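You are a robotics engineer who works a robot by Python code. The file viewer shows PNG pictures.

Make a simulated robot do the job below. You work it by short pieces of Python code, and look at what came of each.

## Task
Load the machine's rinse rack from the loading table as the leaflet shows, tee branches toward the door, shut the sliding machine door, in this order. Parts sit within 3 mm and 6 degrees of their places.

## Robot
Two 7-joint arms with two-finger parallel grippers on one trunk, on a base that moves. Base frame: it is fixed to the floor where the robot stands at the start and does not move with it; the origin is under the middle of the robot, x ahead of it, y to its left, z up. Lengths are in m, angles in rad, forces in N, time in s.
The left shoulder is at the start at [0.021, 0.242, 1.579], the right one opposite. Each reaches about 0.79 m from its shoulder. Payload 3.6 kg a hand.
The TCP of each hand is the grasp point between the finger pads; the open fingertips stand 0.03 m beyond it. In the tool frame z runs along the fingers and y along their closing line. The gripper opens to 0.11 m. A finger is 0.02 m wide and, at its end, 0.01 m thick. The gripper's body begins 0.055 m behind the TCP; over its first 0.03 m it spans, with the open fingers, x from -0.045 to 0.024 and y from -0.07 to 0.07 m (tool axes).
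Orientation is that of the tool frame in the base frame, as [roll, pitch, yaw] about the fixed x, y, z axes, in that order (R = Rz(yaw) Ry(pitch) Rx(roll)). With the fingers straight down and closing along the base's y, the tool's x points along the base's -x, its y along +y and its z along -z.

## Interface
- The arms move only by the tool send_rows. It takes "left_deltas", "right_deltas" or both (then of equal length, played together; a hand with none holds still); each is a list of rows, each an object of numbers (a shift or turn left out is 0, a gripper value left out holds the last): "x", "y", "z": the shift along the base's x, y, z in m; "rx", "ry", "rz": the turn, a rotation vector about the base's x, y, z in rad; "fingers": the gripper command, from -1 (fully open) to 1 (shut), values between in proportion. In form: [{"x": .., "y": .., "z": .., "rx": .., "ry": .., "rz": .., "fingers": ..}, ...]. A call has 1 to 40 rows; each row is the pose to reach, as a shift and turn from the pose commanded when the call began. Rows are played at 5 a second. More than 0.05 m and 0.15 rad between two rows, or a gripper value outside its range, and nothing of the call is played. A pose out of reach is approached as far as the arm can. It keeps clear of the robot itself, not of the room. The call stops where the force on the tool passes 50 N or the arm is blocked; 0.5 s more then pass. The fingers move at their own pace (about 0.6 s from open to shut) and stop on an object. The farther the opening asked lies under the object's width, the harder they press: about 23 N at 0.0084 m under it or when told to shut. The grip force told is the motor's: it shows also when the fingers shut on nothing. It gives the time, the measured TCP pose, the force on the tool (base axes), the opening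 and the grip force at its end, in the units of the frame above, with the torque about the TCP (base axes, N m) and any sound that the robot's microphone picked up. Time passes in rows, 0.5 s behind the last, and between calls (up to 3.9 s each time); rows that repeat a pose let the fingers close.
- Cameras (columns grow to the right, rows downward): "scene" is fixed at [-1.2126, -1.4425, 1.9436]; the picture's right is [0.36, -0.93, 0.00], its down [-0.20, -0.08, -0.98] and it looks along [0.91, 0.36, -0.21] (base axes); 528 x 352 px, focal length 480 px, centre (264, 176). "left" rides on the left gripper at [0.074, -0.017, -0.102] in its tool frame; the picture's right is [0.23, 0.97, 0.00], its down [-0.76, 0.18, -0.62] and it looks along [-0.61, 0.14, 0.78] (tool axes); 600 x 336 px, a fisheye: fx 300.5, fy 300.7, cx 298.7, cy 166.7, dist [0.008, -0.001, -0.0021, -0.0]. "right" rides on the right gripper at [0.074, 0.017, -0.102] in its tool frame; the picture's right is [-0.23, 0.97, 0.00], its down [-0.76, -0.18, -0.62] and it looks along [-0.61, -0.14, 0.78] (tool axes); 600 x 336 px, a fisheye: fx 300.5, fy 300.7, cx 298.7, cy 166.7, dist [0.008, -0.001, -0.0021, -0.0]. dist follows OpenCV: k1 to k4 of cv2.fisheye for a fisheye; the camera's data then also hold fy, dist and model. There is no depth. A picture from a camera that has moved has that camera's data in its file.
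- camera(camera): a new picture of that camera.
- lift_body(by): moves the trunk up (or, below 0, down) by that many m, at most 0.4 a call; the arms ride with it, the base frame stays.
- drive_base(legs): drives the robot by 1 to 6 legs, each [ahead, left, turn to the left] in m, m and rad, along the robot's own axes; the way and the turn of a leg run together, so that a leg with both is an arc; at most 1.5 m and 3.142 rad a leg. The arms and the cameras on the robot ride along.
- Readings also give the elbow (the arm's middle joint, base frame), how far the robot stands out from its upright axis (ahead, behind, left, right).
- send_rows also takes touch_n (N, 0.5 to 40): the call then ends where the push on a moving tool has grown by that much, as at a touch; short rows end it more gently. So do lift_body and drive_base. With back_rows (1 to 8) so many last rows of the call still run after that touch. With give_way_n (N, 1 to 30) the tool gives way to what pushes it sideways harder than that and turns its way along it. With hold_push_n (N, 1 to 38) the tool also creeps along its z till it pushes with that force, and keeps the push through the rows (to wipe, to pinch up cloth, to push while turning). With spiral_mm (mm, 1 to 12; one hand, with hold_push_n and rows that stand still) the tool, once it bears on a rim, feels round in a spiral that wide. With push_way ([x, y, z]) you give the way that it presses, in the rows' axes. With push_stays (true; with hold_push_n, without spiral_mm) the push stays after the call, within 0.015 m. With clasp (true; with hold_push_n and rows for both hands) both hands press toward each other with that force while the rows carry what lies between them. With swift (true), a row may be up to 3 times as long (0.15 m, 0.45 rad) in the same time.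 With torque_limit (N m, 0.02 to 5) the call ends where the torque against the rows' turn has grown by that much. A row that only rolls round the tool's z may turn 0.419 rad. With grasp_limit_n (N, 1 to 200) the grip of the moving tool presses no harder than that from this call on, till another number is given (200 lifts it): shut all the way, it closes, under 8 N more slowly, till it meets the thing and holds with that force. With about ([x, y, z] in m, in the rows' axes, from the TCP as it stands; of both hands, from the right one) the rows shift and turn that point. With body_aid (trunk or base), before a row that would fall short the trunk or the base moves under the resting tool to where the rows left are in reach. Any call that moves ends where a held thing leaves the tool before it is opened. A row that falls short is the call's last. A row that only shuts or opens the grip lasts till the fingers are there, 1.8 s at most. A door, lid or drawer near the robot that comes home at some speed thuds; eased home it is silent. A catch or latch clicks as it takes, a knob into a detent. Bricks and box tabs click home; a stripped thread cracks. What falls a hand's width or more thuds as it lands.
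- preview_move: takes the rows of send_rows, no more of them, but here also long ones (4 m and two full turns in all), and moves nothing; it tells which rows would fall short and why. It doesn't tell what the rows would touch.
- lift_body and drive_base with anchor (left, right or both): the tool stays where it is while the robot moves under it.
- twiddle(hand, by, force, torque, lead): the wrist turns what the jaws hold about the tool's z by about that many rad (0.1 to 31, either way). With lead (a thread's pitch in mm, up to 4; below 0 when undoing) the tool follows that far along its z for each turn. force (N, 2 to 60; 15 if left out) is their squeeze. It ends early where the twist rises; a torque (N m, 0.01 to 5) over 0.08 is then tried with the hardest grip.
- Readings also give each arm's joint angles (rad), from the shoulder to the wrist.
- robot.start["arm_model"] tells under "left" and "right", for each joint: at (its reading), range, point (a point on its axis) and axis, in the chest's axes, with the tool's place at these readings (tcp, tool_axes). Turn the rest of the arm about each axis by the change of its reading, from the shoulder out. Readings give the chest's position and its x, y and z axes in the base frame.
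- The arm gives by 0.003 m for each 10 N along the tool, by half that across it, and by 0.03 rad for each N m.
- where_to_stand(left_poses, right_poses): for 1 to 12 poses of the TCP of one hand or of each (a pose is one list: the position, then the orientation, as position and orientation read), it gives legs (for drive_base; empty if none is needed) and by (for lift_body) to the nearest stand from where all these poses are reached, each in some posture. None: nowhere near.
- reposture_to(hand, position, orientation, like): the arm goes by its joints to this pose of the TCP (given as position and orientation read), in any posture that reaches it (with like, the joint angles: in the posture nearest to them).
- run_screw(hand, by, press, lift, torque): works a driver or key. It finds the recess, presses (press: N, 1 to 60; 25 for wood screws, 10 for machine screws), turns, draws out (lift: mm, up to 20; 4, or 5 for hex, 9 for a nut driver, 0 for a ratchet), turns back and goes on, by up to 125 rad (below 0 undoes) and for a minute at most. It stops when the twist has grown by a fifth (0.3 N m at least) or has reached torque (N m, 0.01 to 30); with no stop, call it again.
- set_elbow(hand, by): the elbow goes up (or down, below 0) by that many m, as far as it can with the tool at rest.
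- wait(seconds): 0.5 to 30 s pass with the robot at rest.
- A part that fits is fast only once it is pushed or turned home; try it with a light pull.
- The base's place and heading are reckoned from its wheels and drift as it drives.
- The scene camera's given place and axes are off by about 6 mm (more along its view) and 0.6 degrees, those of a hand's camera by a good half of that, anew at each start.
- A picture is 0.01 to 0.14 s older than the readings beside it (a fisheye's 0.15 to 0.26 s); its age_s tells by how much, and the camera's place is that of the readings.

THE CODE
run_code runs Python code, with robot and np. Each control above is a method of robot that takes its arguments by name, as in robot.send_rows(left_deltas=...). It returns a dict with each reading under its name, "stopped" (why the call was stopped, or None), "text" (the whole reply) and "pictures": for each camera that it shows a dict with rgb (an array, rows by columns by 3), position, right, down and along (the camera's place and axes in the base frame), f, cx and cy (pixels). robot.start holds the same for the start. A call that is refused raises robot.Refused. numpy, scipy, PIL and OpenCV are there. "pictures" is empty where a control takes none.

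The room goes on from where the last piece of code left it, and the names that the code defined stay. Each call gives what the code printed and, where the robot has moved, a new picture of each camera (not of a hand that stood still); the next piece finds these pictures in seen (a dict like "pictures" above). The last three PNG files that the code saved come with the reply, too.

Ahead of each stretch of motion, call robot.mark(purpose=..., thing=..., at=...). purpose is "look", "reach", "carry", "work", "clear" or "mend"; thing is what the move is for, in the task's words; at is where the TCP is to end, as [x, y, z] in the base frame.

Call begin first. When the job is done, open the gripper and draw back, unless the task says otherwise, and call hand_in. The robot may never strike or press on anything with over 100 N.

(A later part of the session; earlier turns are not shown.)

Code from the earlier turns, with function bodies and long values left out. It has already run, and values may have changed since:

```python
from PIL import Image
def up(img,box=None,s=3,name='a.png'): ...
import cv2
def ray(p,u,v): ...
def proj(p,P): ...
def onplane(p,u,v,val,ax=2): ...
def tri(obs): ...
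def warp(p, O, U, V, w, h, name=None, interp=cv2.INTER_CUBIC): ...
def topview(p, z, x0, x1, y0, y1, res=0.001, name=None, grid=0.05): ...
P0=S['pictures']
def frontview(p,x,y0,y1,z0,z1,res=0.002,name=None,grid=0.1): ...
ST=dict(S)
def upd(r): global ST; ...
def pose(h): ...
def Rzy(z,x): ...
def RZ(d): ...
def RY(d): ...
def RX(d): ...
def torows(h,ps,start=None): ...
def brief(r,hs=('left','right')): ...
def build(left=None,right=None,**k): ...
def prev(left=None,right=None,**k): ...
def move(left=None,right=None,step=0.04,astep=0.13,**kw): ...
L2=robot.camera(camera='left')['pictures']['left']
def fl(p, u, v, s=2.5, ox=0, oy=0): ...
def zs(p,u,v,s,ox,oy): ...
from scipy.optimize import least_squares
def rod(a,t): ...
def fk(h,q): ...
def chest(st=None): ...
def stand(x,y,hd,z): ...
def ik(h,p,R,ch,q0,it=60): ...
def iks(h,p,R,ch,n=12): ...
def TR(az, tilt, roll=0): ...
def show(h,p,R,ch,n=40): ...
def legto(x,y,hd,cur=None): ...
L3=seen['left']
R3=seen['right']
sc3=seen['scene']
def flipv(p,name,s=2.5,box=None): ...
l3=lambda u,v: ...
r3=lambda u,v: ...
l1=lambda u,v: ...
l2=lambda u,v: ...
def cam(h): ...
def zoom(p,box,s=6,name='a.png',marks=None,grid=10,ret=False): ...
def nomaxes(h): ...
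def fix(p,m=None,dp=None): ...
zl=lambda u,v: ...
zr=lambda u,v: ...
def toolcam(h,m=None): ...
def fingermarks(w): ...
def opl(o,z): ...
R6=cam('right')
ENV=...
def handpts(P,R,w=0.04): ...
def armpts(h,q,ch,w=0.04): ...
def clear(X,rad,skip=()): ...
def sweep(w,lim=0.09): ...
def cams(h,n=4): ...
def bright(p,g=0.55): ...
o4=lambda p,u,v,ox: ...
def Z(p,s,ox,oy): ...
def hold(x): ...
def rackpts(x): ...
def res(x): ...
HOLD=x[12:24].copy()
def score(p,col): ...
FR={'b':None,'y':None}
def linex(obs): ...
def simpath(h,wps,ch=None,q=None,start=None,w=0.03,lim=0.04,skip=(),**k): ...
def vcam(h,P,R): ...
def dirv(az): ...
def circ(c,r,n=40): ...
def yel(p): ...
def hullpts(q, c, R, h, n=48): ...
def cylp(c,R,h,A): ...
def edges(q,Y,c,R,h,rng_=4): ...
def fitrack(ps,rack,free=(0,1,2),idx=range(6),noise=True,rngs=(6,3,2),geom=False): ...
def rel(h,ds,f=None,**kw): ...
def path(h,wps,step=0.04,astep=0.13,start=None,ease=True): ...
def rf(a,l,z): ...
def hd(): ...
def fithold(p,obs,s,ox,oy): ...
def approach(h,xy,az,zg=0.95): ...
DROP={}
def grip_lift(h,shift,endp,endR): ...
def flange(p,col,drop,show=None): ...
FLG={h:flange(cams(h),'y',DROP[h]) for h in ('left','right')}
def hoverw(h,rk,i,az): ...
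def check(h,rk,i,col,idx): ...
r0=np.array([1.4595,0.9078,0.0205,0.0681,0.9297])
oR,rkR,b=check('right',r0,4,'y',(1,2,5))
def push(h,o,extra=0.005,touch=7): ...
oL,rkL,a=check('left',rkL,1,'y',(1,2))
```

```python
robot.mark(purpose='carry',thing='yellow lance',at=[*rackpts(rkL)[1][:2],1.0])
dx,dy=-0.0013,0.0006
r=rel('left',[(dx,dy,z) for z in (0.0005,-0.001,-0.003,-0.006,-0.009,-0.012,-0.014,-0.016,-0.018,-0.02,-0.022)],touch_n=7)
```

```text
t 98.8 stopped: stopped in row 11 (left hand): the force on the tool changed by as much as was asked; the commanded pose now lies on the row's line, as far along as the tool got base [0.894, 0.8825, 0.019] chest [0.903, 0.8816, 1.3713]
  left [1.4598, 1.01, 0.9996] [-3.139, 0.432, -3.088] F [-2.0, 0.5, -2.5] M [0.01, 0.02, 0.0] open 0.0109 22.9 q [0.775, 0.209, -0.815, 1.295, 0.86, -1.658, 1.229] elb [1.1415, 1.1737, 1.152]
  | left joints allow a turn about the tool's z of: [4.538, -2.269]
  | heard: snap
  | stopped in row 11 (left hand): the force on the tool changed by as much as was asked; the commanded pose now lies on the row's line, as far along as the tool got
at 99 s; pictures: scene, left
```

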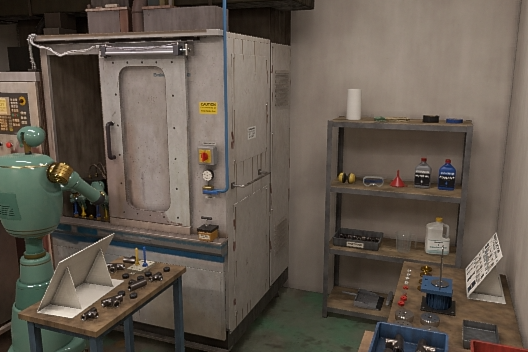

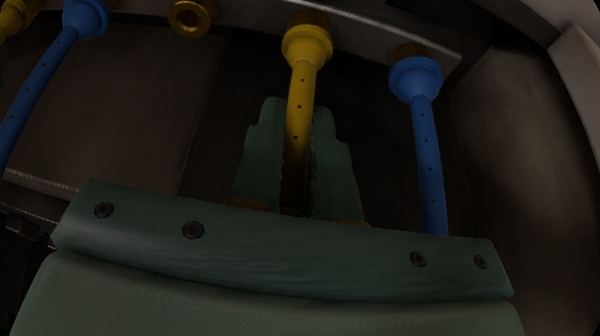

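```python
oL,_,a=check('left',rkL,1,'y',(2,));oR,_,b=check('right',rkR,4,'y',(2,5))
def retreat(h,f,end,endR,d=0.075):
    P,R=pose(h); z=R.apply([0,0,1]); return [(P,R,f),(P,R,f),(P-d*z,R,f,0.03),(end,endR,f)]
WL=retreat('left',0.5,rf(0.40,0.16,1.10),TR(hd()-16,25));WR=retreat('right',0.5,rf(0.385,-0.04,1.11),TR(hd()+22,25))
simpath('left',WL);simpath('right',WR)
robot.mark(purpose='clear',thing='yellow lances',at=list(rf(0.40,0.16,1.10)))
move(WL,WR)
legs=sweep([(0.71,0.85,-56),(0.805,0.635,-83)])
robot.mark(purpose='reach',thing='last two lances',at=[0.925,0.145,0.95])
r=upd(robot.drive_base(legs=legs)); brief(r)
La=cams('left');Ra=cams('right')
H=hold(HOLD); mk=[H[k] for k in H]
a=zoom(fix(La),(170,0,340,140),4,marks=mk,ret=True); b=zoom(fix(Ra),(240,0,410,140),4,marks=mk,ret=True); Image.fromarray(np.hstack([a,b])).save('a.png')
```

```text
rack [1.4603 0.9073 0.0205 0.0681 0.9297] geom [0.0126 0.0184] n [(0, 2, 25)] mad px 0.3763627056170053
[[ 0.      0.      0.0002  0.0003 -0.0003  0.    ]]
left offset [-0.      0.0001  0.0003] earlier [-0.0015  0.0004  0.0003]
rack [1.4581 0.9081 0.0205 0.0681 0.9297] geom [0.0126 0.0184] n [(0, 2, 29), (0, 5, 30)] mad px 0.22626761980410504
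[[ 0.      0.     -0.0016  0.0013 -0.0003  0.    ]]
right offset [ 0.0006  0.0002 -0.0016] earlier [ 0.0001  0.0009 -0.0016]
left err 0.0001 q [ 0.5   0.54 -0.65  2.25  1.38 -2.28  1.46] elb [1.06 1.27 1.13] {'jamb': (0.026, 37, 6)}
right err 0.0002 q [ 0.73  0.31 -0.98  2.13  1.38 -2.33  1.69] elb [1.14 0.57 1.15] {'door': (0.029, 13, 0)}
t 102.4 stopped: None base [0.8941, 0.8825, 0.019] chest [0.903, 0.8818, 1.3714]
  left [1.2896, 1.0511, 1.1028] [-3.139, 0.439, 2.884] F [-0.2, -0.8, 0.1] M [0.0, -0.01, 0.01] open 0.0272 0.2 q [0.511, 0.571, -0.658, 2.248, 1.375, -2.234, 1.454] elb [1.0587, 1.2772, 1.1349]
  right [1.2809, 0.8496, 1.1101] [3.138, 0.439, -2.742] F [-0.1, -0.1, -0.2] M [-0.02, 0.0, 0.02] open 0.0271 0.1 q [0.73, 0.309, -0.984, 2.131, 1.382, -2.34, 1.698] elb [1.133, 0.5748, 1.1466]
  | left joints allow a turn about the tool's z of: [4.538, -1.92]
  | right joints allow a turn about the tool's z of: [1.571, -4.712]
{'L:door': (0.059, 7), 'L:wallL': (0.079, 37), 'L:ctrl': (0.054, 37), 'L:jamb': (0.047, 37), 'R:leaf': (0.063, 25)}
t 108.1 stopped: None base [0.8021, 0.6399, -1.478] chest [0.8003, 0.6267, 1.3709]
  left [0.9999, 0.254, 1.1044] [-3.14, 0.442, 1.39] F [-0.1, -0.4, 0.7] M [-0.05, 0.0, 0.0] open 0.0272 0.1 q [0.511, 0.571, -0.658, 2.246, 1.374, -2.232, 1.452] elb [1.2098, 0.5005, 1.1337]
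  right [0.7977, 0.2488, 1.1116] [3.139, 0.442, 2.046] F [0.5, -0.4, 0.6] M [0.0, 0.01, 0.0] open 0.0271 0.0 q [0.728, 0.311, -0.984, 2.133, 1.384, -2.34, 1.698] elb [0.5105, 0.368, 1.1426]
at 108 s; pictures: scene, right, left, a.png
```

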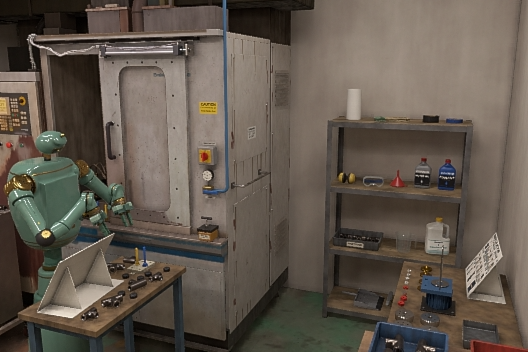

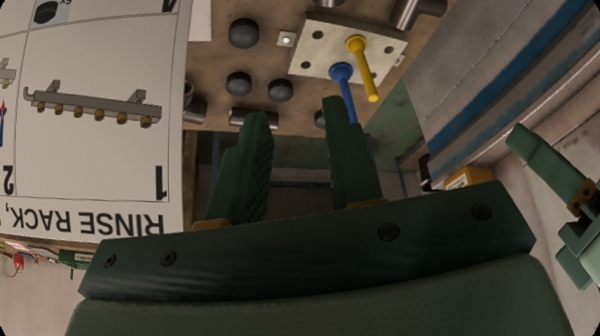

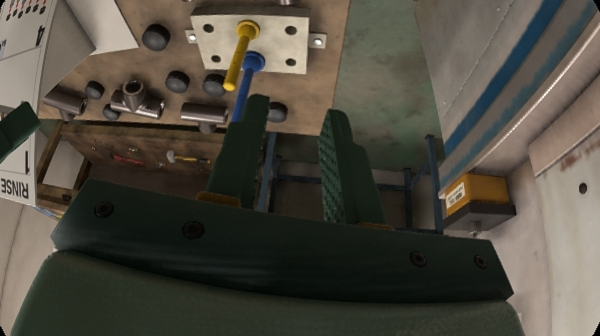

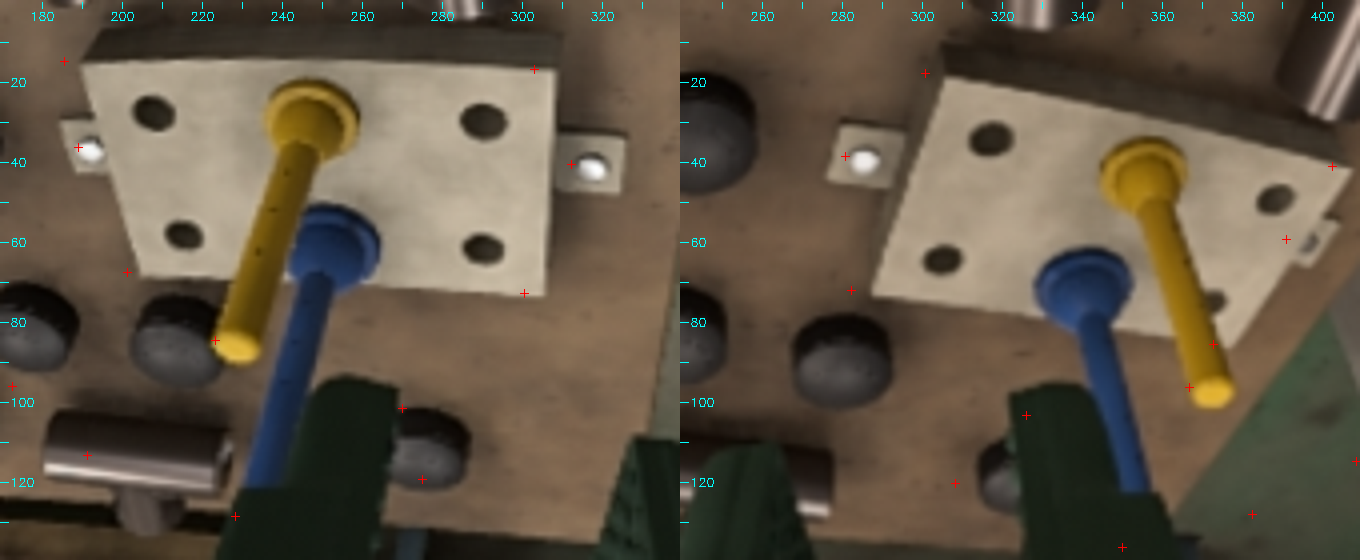

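```python
HL=fithold(La,{'c1':(557,70),'c2':(81,65),'c3':(141,275),'c4':(546,295),'y2':(237,348)},4,170,0)
HR=fithold(Ra,{'c1':(1352-680,171),'c2':(945-680,76),'c3':(872-680,294),'c4':(1232-680,347),'y2':(1212-680,393)},4,240,0)
robot.mark(purpose='reach',thing='yellow lance',at=[*HL['y2'][:2],0.95])
Lb=approach('left',HL['y2'],-104,0.949); fl_=flange(Lb,'y',pose('left')[0][2]-0.8798); print(fl_)
```

```text
[0.9226 0.1184 0.0066] [-0.8  0.5  0.4 -0.   1.   0.  -0.7  0.2  0.3 -1.1]
[0.9238 0.1193 0.005 ] [-0.5 -0.2  0.6  0.7  0.1 -0.  -0.4 -0.3 -0.  -0.6]
left err 0.0002 q [ 0.59  0.24 -0.86  1.44  0.8  -1.5   0.9 ] elb [1.11 0.46 1.12] {}
t 110.3 stopped: None base [0.8021, 0.64, -1.478] chest [0.8, 0.6265, 1.3716]
  left [0.9246, 0.1431, 0.9469] [3.141, 0.436, 1.324] F [0.0, 0.2, -0.4] M [0.0, 0.02, -0.01] open 0.0272 0.1 q [0.593, 0.241, -0.862, 1.443, 0.812, -1.501, 0.897] elb [1.1134, 0.4564, 1.1176]
  | left joints allow a turn about the tool's z of: [4.712, -1.92]
flange free [ 0.6647  2.7133 13.6485] 0.14 fixed [0.6947 2.9507] 0.12
[ 0.0311 -0.0001  0.0595]
at 110 s; pictures: scene, left, l.png
```

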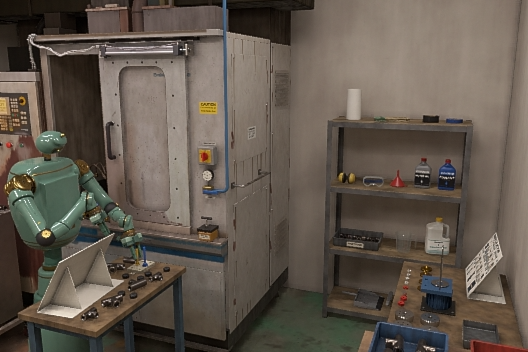

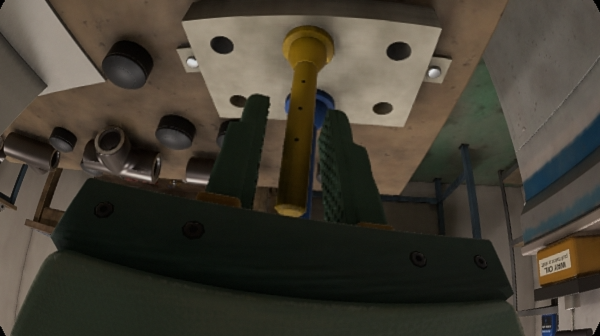

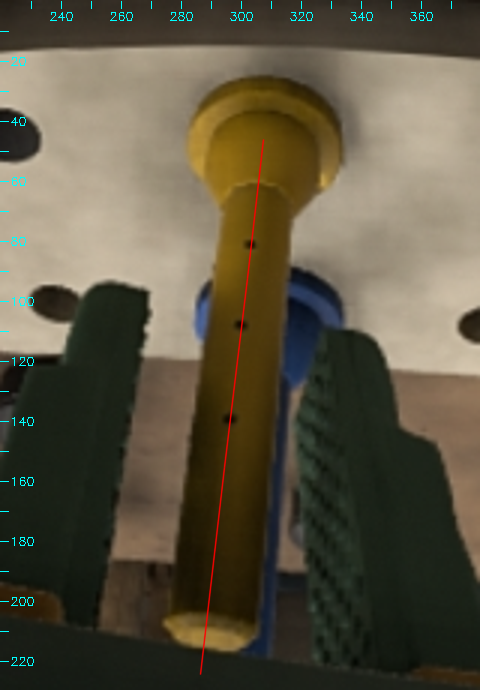

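```python
def holderz(p,H0,names):
    # height of the holder's top in this picture's own frame, from its empty holes
    q=fix(p); g=p.get('f32',p['rgb']).mean(-1); obs={}
    for k in names:
        c=np.r_[H0[k][:2],0.8798]; u,v=proj(q,c)
        if not(14<u<585 and 12<v<320): continue
        for _ in range(2):
            x0,y0=int(u)-17,max(0,int(v)-15); w=g[y0:y0+31,x0:x0+35]; m=(w<(np.percentile(w,85)+np.percentile(w,8))/2).astype(np.uint8)
            n,lab,st,ce=cv2.connectedComponentsWithStats(m); j=1+np.argmin(np.linalg.norm(ce[1:]-[u-x0,v-y0],axis=1)); u,v=ce[j]+[x0,y0]
        obs[k]=(u,v)
    def f(x):
        H=hold(np.r_[x[:3],HOLD[3:]]); return np.concatenate([proj(q,np.r_[H[k][:2],x[3]])-uv for k,uv in obs.items()])
    so=least_squares(f,np.r_[0.923,0.119,0.005,0.88],x_scale=0.001); print(list(obs),so.x,np.round(so.fun,1)); return so.x[3]
zt=holderz(Lb,HL,('b1','b3','y4')); print('drop',Lb['tcp'][0][2]-zt, flange(Lb,'y',Lb['tcp'][0][2]-zt))
dL=Lb['tcp'][0][2]-zt
ok=grip_lift('left',np.zeros(3),rf(0.41,0.14,1.12),TR(hd()-8,25)); DROP['left']=dL
Lc=cams('left'); FLG['left']=flange(Lc,'y',DROP['left']); print(FLG['left'])
if ok:
    robot.mark(purpose='reach',thing='blue lance',at=[*HR['b5'][:2],0.95])
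    Rb=approach('right',(HR['b5']+HL['b5'])/2,-56); zt=holderz(Rb,HR,('b1','y4','y6','y2')); dR=Rb['tcp'][0][2]-zt; print(dR,flange(Rb,'b',dR))
```

```text
['b1', 'b3', 'y4'] [0.9253 0.1186 0.0064 0.8776] [-0.2 -0.5  0.2 -0.1  0.   0.7]
flange free [ 0.5136  1.2395 13.6829] 0.1 fixed [0.5509 1.5167] 0.07
drop 0.06928481887703297 [0.0307 0.0001 0.0621]
t 111.4 stopped: None base [0.8021, 0.6401, -1.478] chest [0.8, 0.6265, 1.3716]
  left [0.9245, 0.1434, 0.9474] [3.141, 0.436, 1.324] F [0.7, -0.6, 0.6] M [0.03, 0.01, 0.01] open 0.0111 23.1 q [0.593, 0.241, -0.86, 1.445, 0.813, -1.504, 0.897] elb [1.1134, 0.4564, 1.1176]
  | left joints allow a turn about the tool's z of: [4.712, -1.92]
t 114.3 stopped: None base [0.8021, 0.6401, -1.478] chest [0.8002, 0.6264, 1.3718]
  left [0.9769, 0.2465, 1.1209] [3.139, 0.439, 1.524] F [-0.4, 0.1, -1.4] M [0.01, -0.03, 0.0] open 0.0111 22.7 q [0.593, 0.452, -0.714, 2.224, 1.475, -2.492, 1.785] elb [1.176, 0.4709, 1.1346]
  | left joints allow a turn about the tool's z of: [4.712, -1.571]
flange free [-0.2211  0.7986 13.7623] 0.07 fixed [-0.2648  1.2049] 0.07
[ 0.0305 -0.0005  0.0622]
right err 0.0003 q [ 0.93 -0.2  -1.07  0.7   0.85 -1.15  0.67] elb [0.67 0.35 1.19] {'leaf': (0.032, 30, 2)}
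t 116.8 stopped: None base [0.8021, 0.64, -1.478] chest [0.8001, 0.6265, 1.3718]
  right [0.9246, 0.0924, 0.9511] [3.14, 0.433, 2.165] F [-0.3, -0.2, -0.6] M [0.0, 0.0, 0.02] open 0.0271 0.1 q [0.932, -0.208, -1.077, 0.679, 0.86, -1.157, 0.663] elb [0.6739, 0.3508, 1.193]
  | right joints allow a turn about the tool's z of: [2.443, -3.84]
['y4', 'y6'] [0.9231 0.1209 0.003  0.8813] [-0. -0. -0. -0.]
flange free [-1.5035  2.0089 16.1851] 0.06 fixed [-1.2386  1.5847] 0.11
0.06975997059508787 [ 0.0311 -0.0002  0.0625]
at 117 s; pictures: scene, right, left, r.png
```

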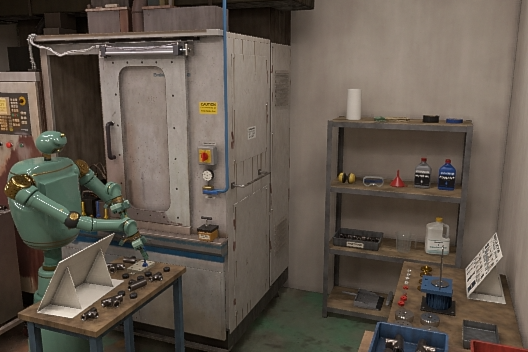

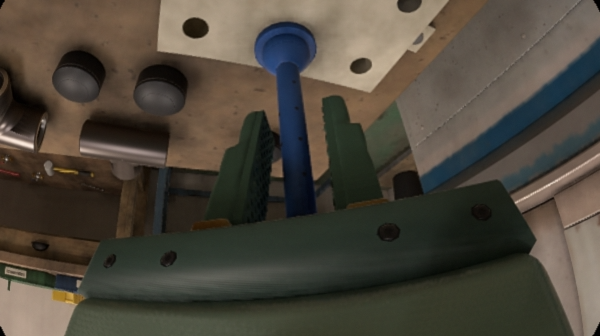

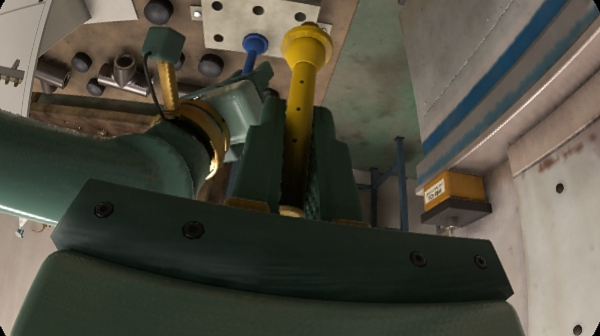

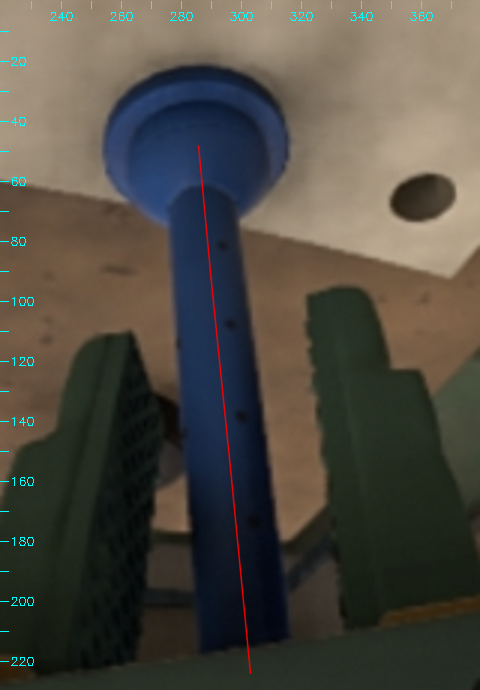

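```python
ok=grip_lift('right',np.zeros(3),rf(0.395,-0.05,1.13),TR(hd()+5,25)); DROP['right']=0.0703
Rc=cams('right'); FLG['right']=flange(Rc,'b',DROP['right']); print(FLG)
TABPICS={'La':La,'Ra':Ra,'Rb':Rb,'Lb':Lb,'Lc':Lc,'Rc':Rc,'H':HL}
legs=sweep([(0.72,0.86,-56),(0.89,0.925,0)])
Rz_=TR(-26,25); g=rackpts(rkR)[5]-Rz_.apply(FLG['right'])
for by in (0.90,0.925,0.95):
    simpath('right',[(g+[0,0,0.06]-0.09*dirv(-26),Rz_),(g+[0,0,0.022],Rz_),(g,Rz_)],ch=stand(0.903,by,0,1.371),start=(np.array([1.285,by-0.05,1.13]),TR(5,25)))
```

```text
t 117.8 stopped: None base [0.8021, 0.64, -1.478] chest [0.8002, 0.6264, 1.3718]
  right [0.9245, 0.0926, 0.9509] [3.14, 0.433, 2.165] F [0.6, 0.2, -0.3] M [-0.04, 0.0, 0.0] open 0.0114 22.7 q [0.93, -0.206, -1.077, 0.681, 0.859, -1.159, 0.663] elb [0.6739, 0.3508, 1.193]
  | right joints allow a turn about the tool's z of: [2.443, -3.84]
t 121.0 stopped: None base [0.8021, 0.6401, -1.478] chest [0.8001, 0.6263, 1.3716]
  right [0.7883, 0.2418, 1.1296] [-3.14, 0.442, 1.754] F [0.3, 1.1, -0.8] M [-0.02, -0.01, -0.01] open 0.0114 23.3 q [0.883, 0.316, -1.091, 2.124, 1.585, -2.543, 2.232] elb [0.5143, 0.3425, 1.178]
  | right joints allow a turn about the tool's z of: [0.698, -5.236]
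flange free [-0.296   0.5518 16.6715] 0.06 fixed [-0.296   0.6423] 0.05
{'left': array([ 0.0305, -0.0005,  0.0622]), 'right': array([ 0.0307, -0.0001,  0.0633])}
{'L:wallL': (0.073, 37), 'L:ctrl': (0.043, 37), 'L:jamb': (0.044, 37), 'R:leaf': (0.051, 25)}
right err 0.0001 q [ 0.88  0.27 -1.04  1.23  0.97 -1.74  1.78] elb [1.17 0.59 1.19] {'door': (0.01, 14, 7), 'fixture': (0.032, 21, 7)}
right err 0.0001 q [ 0.85  0.32 -1.    1.27  0.97 -1.73  1.74] elb [1.16 0.6  1.18] {'door': (0.013, 14, 7), 'fixture': (0.032, 21, 7)}
right err 0.0001 q [ 0.83  0.37 -0.97  1.29  0.97 -1.72  1.69] elb [1.15 0.61 1.18] {'door': (0.017, 14, 7), 'fixture': (0.032, 21, 7)}
at 121 s; pictures: scene, right
```

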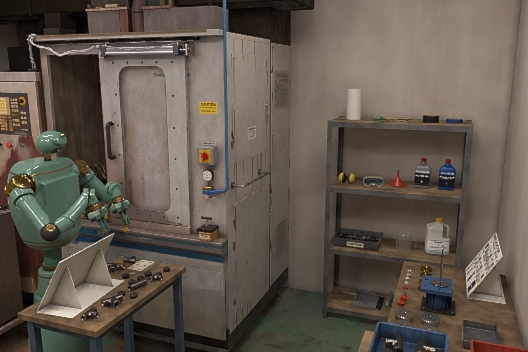

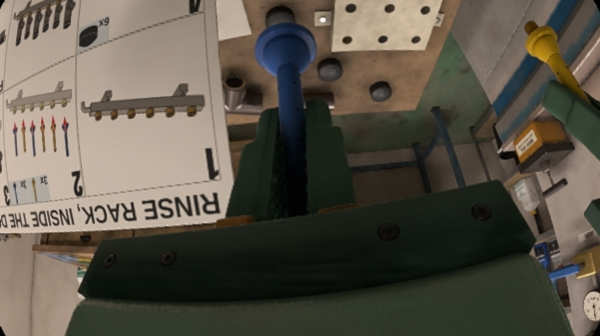

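```python
ENV0={k:(np.array(v[0],float),np.array(v[1],float)) for k,v in ENV.items()}
MACH=('door','handle','wallL','ctrl','ledge','fixture','jamb','cart')
def envshift(rk):
    for k in MACH:
        d=np.r_[rk[0]-1.461,rk[1]-0.901,0]; ENV[k]=(ENV0[k][0]+d,ENV0[k][1]+d)
envshift(rkR)
legs=sweep([(0.72,0.87,-56),(0.885,0.955,-2)])
robot.mark(purpose='carry',thing='last two lances',at=[1.46,0.94,1.0])
r=upd(robot.drive_base(legs=legs)); brief(r)
La=cams('left');Ra=cams('right')
rkL,_,_=fitrack([La],rkL,idx=(2,5),rngs=(10,6,3,2));rkR,_,_=fitrack([Ra],rkR,idx=(2,5),rngs=(10,6,3,2))
a=zoom(bright(fix(La)),(0,0,400,130),3,marks=[circ(s,0.0126) for s in rackpts(rkL)],ret=True);b=zoom(bright(fix(Ra)),(100,0,500,130),3,marks=[circ(s,0.0126) for s in rackpts(rkR)],ret=True)
Image.fromarray(np.vstack([a,b])).save('a.png')
```

```text
{'L:door': (0.087, 7), 'L:wallL': (0.065, 37), 'L:ctrl': (0.034, 37), 'L:jamb': (0.039, 37), 'R:leaf': (0.051, 25)}
t 125.4 stopped: None base [0.8811, 0.9534, -0.017] chest [0.8913, 0.9534, 1.3716]
  left [1.289, 1.0862, 1.1204] [3.14, 0.436, 2.983] F [0.9, 0.0, 0.0] M [0.0, 0.01, -0.03] open 0.0111 23.6 q [0.595, 0.452, -0.714, 2.222, 1.48, -2.494, 1.787] elb [1.0907, 1.3108, 1.1367]
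  right [1.2719, 0.8995, 1.1297] [-3.141, 0.44, -3.072] F [0.3, -0.3, -0.2] M [-0.01, 0.03, 0.02] open 0.0114 22.7 q [0.881, 0.316, -1.089, 2.124, 1.585, -2.543, 2.231] elb [1.1441, 0.6365, 1.1766]
rack [1.4612 0.9028 0.0113 0.0681 0.9297] geom [0.0126 0.0184] n [(0, 2, 32), (0, 5, 30)] mad px 0.2342098021945394
[[ 0.      0.     -0.0002  0.0031  0.0003  0.    ]]
rack [1.4609 0.903  0.0111 0.0681 0.9297] geom [0.0126 0.0184] n [(0, 2, 31), (0, 5, 28)] mad px 0.24890271236623934
[[-0.     -0.     -0.0013  0.0008  0.0012  0.    ]]
at 125 s; pictures: scene, right, left, a.png
```

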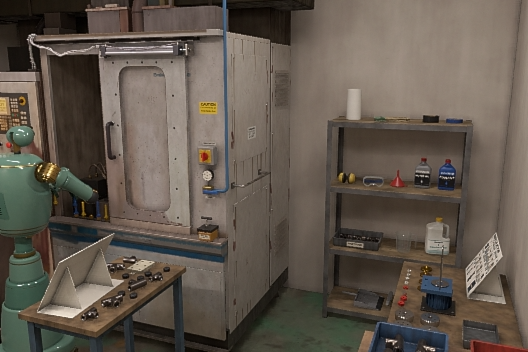

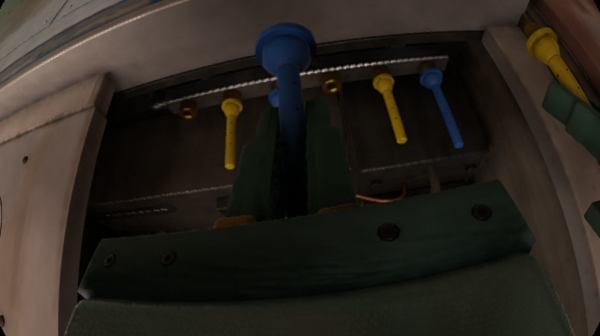

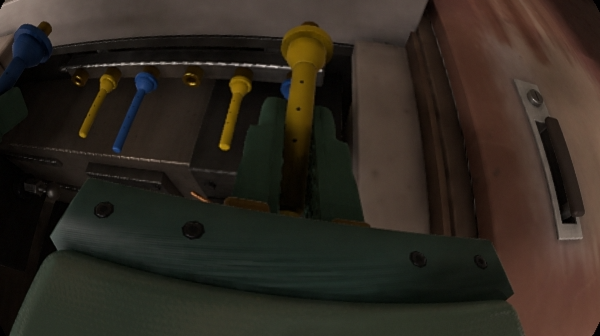

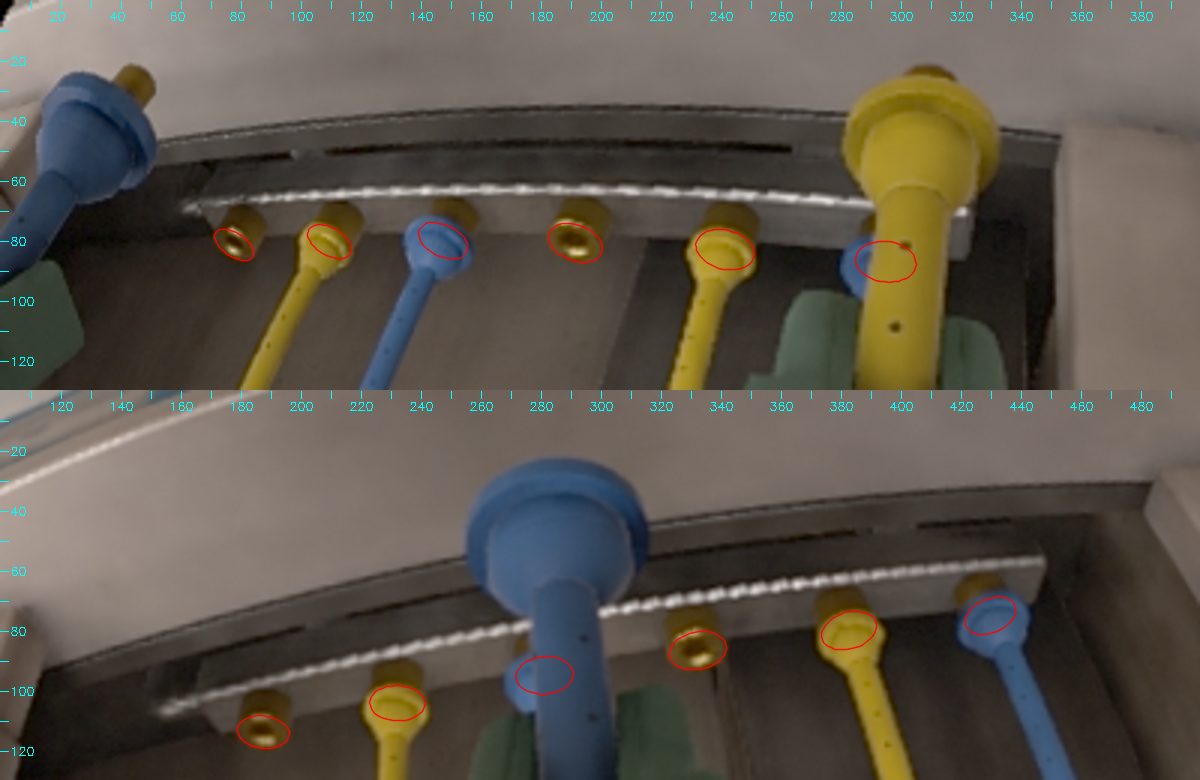

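```python
envshift(rkR)
def hoverw(h,rk,i,az,back=0.06):
    R=TR(az,25); g=rackpts(rk)[i]-R.apply(FLG[h]); return [(g+[0,0,0.055]-back*dirv(az),R,None,0.04),(g+[0,0,0.032],R,None,0.025),(g+[0,0,0.0205],R,None,0.005)]
WL=hoverw('left',rkL,2,-6);WR=hoverw('right',rkR,5,-30,0.08)
simpath('left',WL);simpath('right',WR+[(WR[-1][0]-[0,0,0.022],None)])
move(WL,WR)
oL,rkL2,a=check('left',rkL,2,'y',(2,));oR,rkR2,b=check('right',rkR,5,'b',(5,))
Image.fromarray(np.hstack([a,b])).save('a.png')
```

```text
left err 0.0001 q [ 0.95 -0.08 -0.96  0.96  0.83 -1.56  1.19] elb [1.17 1.14 1.2 ] {'fixture': (0.039, 21, 7), 'jamb': (0.035, 37, 0)}
right err 0.0001 q [ 0.89  0.34 -0.94  1.19  0.94 -1.67  1.67] elb [1.14 0.63 1.19] {'door': (0.018, 29, 7), 'fixture': (0.029, 21, 8)}
t 128.1 stopped: None base [0.881, 0.9533, -0.017] chest [0.8912, 0.9537, 1.3717]
  left [1.4613, 0.9375, 1.0198] [3.14, 0.442, 3.033] F [-0.8, -0.1, 0.1] M [0.0, -0.02, 0.0] open 0.0111 23.5 q [0.944, -0.079, -0.946, 0.974, 0.827, -1.559, 1.194] elb [1.17, 1.1444, 1.1933]
  right [1.4631, 0.7324, 1.0212] [-3.139, 0.437, 2.619] F [-0.2, 0.5, -0.6] M [-0.02, -0.03, -0.01] open 0.0114 22.6 q [0.916, 0.367, -0.951, 1.251, 1.007, -1.761, 1.716] elb [1.1444, 0.6179, 1.1906]
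  | left joints allow a turn about the tool's z of: [4.363, -2.094]
  | right joints allow a turn about the tool's z of: [2.094, -4.887]
rack [1.4619 0.9039 0.0113 0.0681 0.9297] geom [0.0126 0.0184] n [(0, 2, 12)] mad px 0.27576885211917557
[[ 0.      0.     -0.0002 -0.0001  0.     -0.    ]]
left offset [ 0.0012  0.0007 -0.0208] earlier [ 0.0005 -0.0004 -0.0208]
rack [1.4608 0.9043 0.0111 0.0681 0.9297] geom [0.0126 0.0184] n [(0, 5, 9)] mad px 0.07029915091252686
[[-0.     -0.     -0.0003  0.0002 -0.0001  0.    ]]
right offset [ 0.0006  0.0014 -0.0212] earlier [ 0.0007  0.0001 -0.0212]
at 128 s; pictures: scene, right, left, a.png
```

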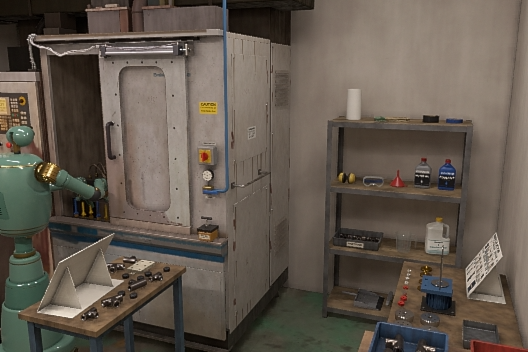

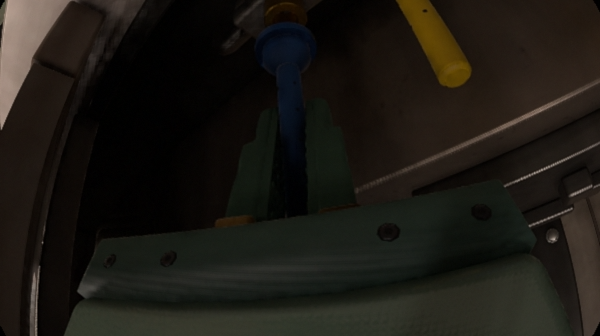

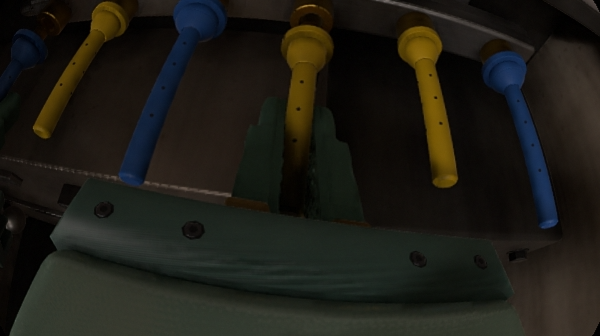

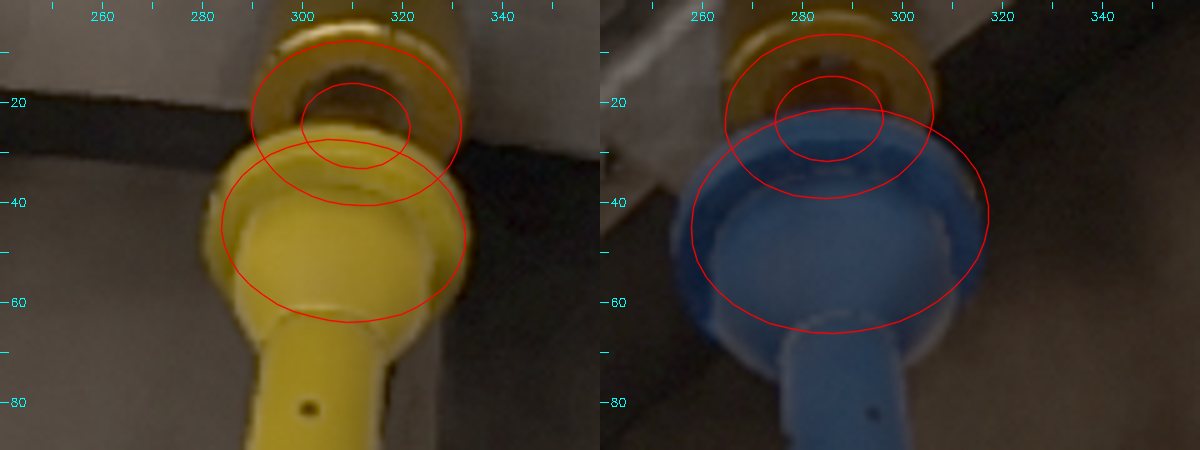

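```python
robot.mark(purpose='carry',thing='yellow lance',at=[*rackpts(rkL)[2][:2],1.0])
r1=push('left',np.r_[-0.0004,0.0007,oL[2]],extra=0.006)
robot.mark(purpose='carry',thing='blue lance',at=[*rackpts(rkR)[5][:2],1.0])
r2=push('right',np.r_[-0.0003,0.0016,oR[2]],extra=0.006)
```

```text
t 130.9 stopped: stopped in row 11 (left hand): the force on the tool changed by as much as was asked; the commanded pose now lies on the row's line, as far along as the tool got base [0.881, 0.9533, -0.017] chest [0.8909, 0.9537, 1.3716]
  left [1.4617, 0.9377, 0.9984] [3.139, 0.437, 3.033] F [-0.8, 0.7, -2.6] M [-0.02, 0.1, -0.03] open 0.0111 23.4 q [0.935, -0.094, -0.96, 0.899, 0.792, -1.471, 1.154] elb [1.1649, 1.1384, 1.1911]
  | left joints allow a turn about the tool's z of: [4.363, -2.094]
  | heard: snap
  | stopped in row 11 (left hand): the force on the tool changed by as much as was asked; the commanded pose now lies on the row's line, as far along as the tool got
t 133.7 stopped: stopped in row 11 (right hand): the force on the tool changed by as much as was asked; the commanded pose now lies on the row's line, as far along as the tool got base [0.881, 0.9534, -0.017] chest [0.8917, 0.9537, 1.3716]
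  right [1.4627, 0.7337, 1.0011] [3.139, 0.435, 2.619] F [1.4, 1.6, -2.5] M [0.03, -0.05, 0.0] open 0.0114 23.3 q [0.899, 0.351, -0.963, 1.203, 0.963, -1.688, 1.688] elb [1.1472, 0.6265, 1.1855]
  | right joints allow a turn about the tool's z of: [2.094, -4.887]
  | heard: snap
  | stopped in row 11 (right hand): the force on the tool changed by as much as was asked; the commanded pose now lies on the row's line, as far along as the tool got
at 134 s; pictures: scene, right, left
```

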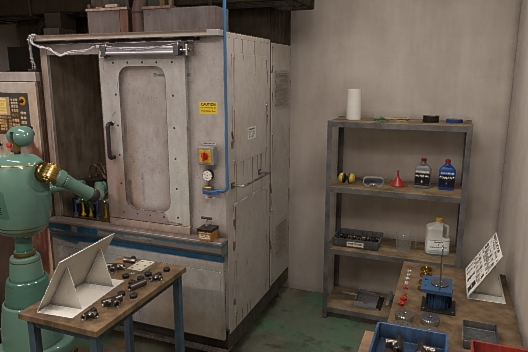

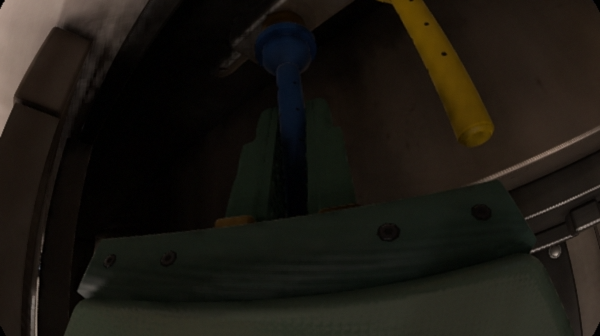

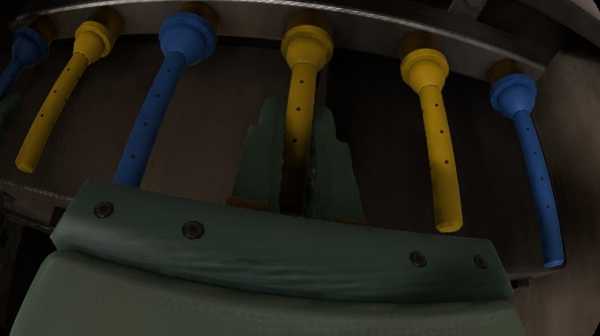

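```python
T=TABPICS
a=[topview(bright(fix(p),0.7),0.876,0.45,1.02,-0.1,0.12,0.0006,grid=0.02) for p in (T['Rb'],T['Lb'],T['La'],R6)]
def tv(p,z,x0,x1,y0,y1,res=0.0005,g=0.7):
    w=int((y1-y0)/res);h=int((x1-x0)/res)
    out=warp(bright(fix(p) if 'tcp' in p else p,g),[x1,y1,z],[0,-res,0],[-res,0,0],w,h).copy()
    for x in np.arange(np.ceil(x0/0.05)*0.05,x1,0.05):
        j=int(round((x1-x)/res)); cv2.putText(out,'%.2f'%x,(2,j+4),0,0.4,(0,255,255),1)
        for y in np.arange(np.ceil(y0/0.05)*0.05,y1,0.05): cv2.drawMarker(out,(int(round((y1-y)/res)),j),(0,255,255),cv2.MARKER_CROSS,5,1)
    for y in np.arange(np.ceil(y0/0.05)*0.05,y1,0.05): cv2.putText(out,'%.2f'%y,(int(round((y1-y)/res))-14,12),0,0.4,(0,255,255),1)
    return out
a=[tv(p,0.876,0.45,1.02,-0.1,0.12,0.0006) for p in (T['Rb'],T['Lb'],T['La'],R6)]
Image.fromarray(np.hstack(a)).save('t.png')
a=[tv(p,0.876,0.3,0.7,-0.1,0.12,0.0005) for p in (P0['right'],P0['left'],sc3)]
Image.fromarray(np.hstack(a)).save('t2.png')
a=[tv(p,0.876,0.78,1.06,0.15,0.36,0.0005) for p in (L2,R3,L3)]
Image.fromarray(np.hstack(a)).save('a.png')
```

```text
at 134 s; pictures: t.png, t2.png, a.png
```

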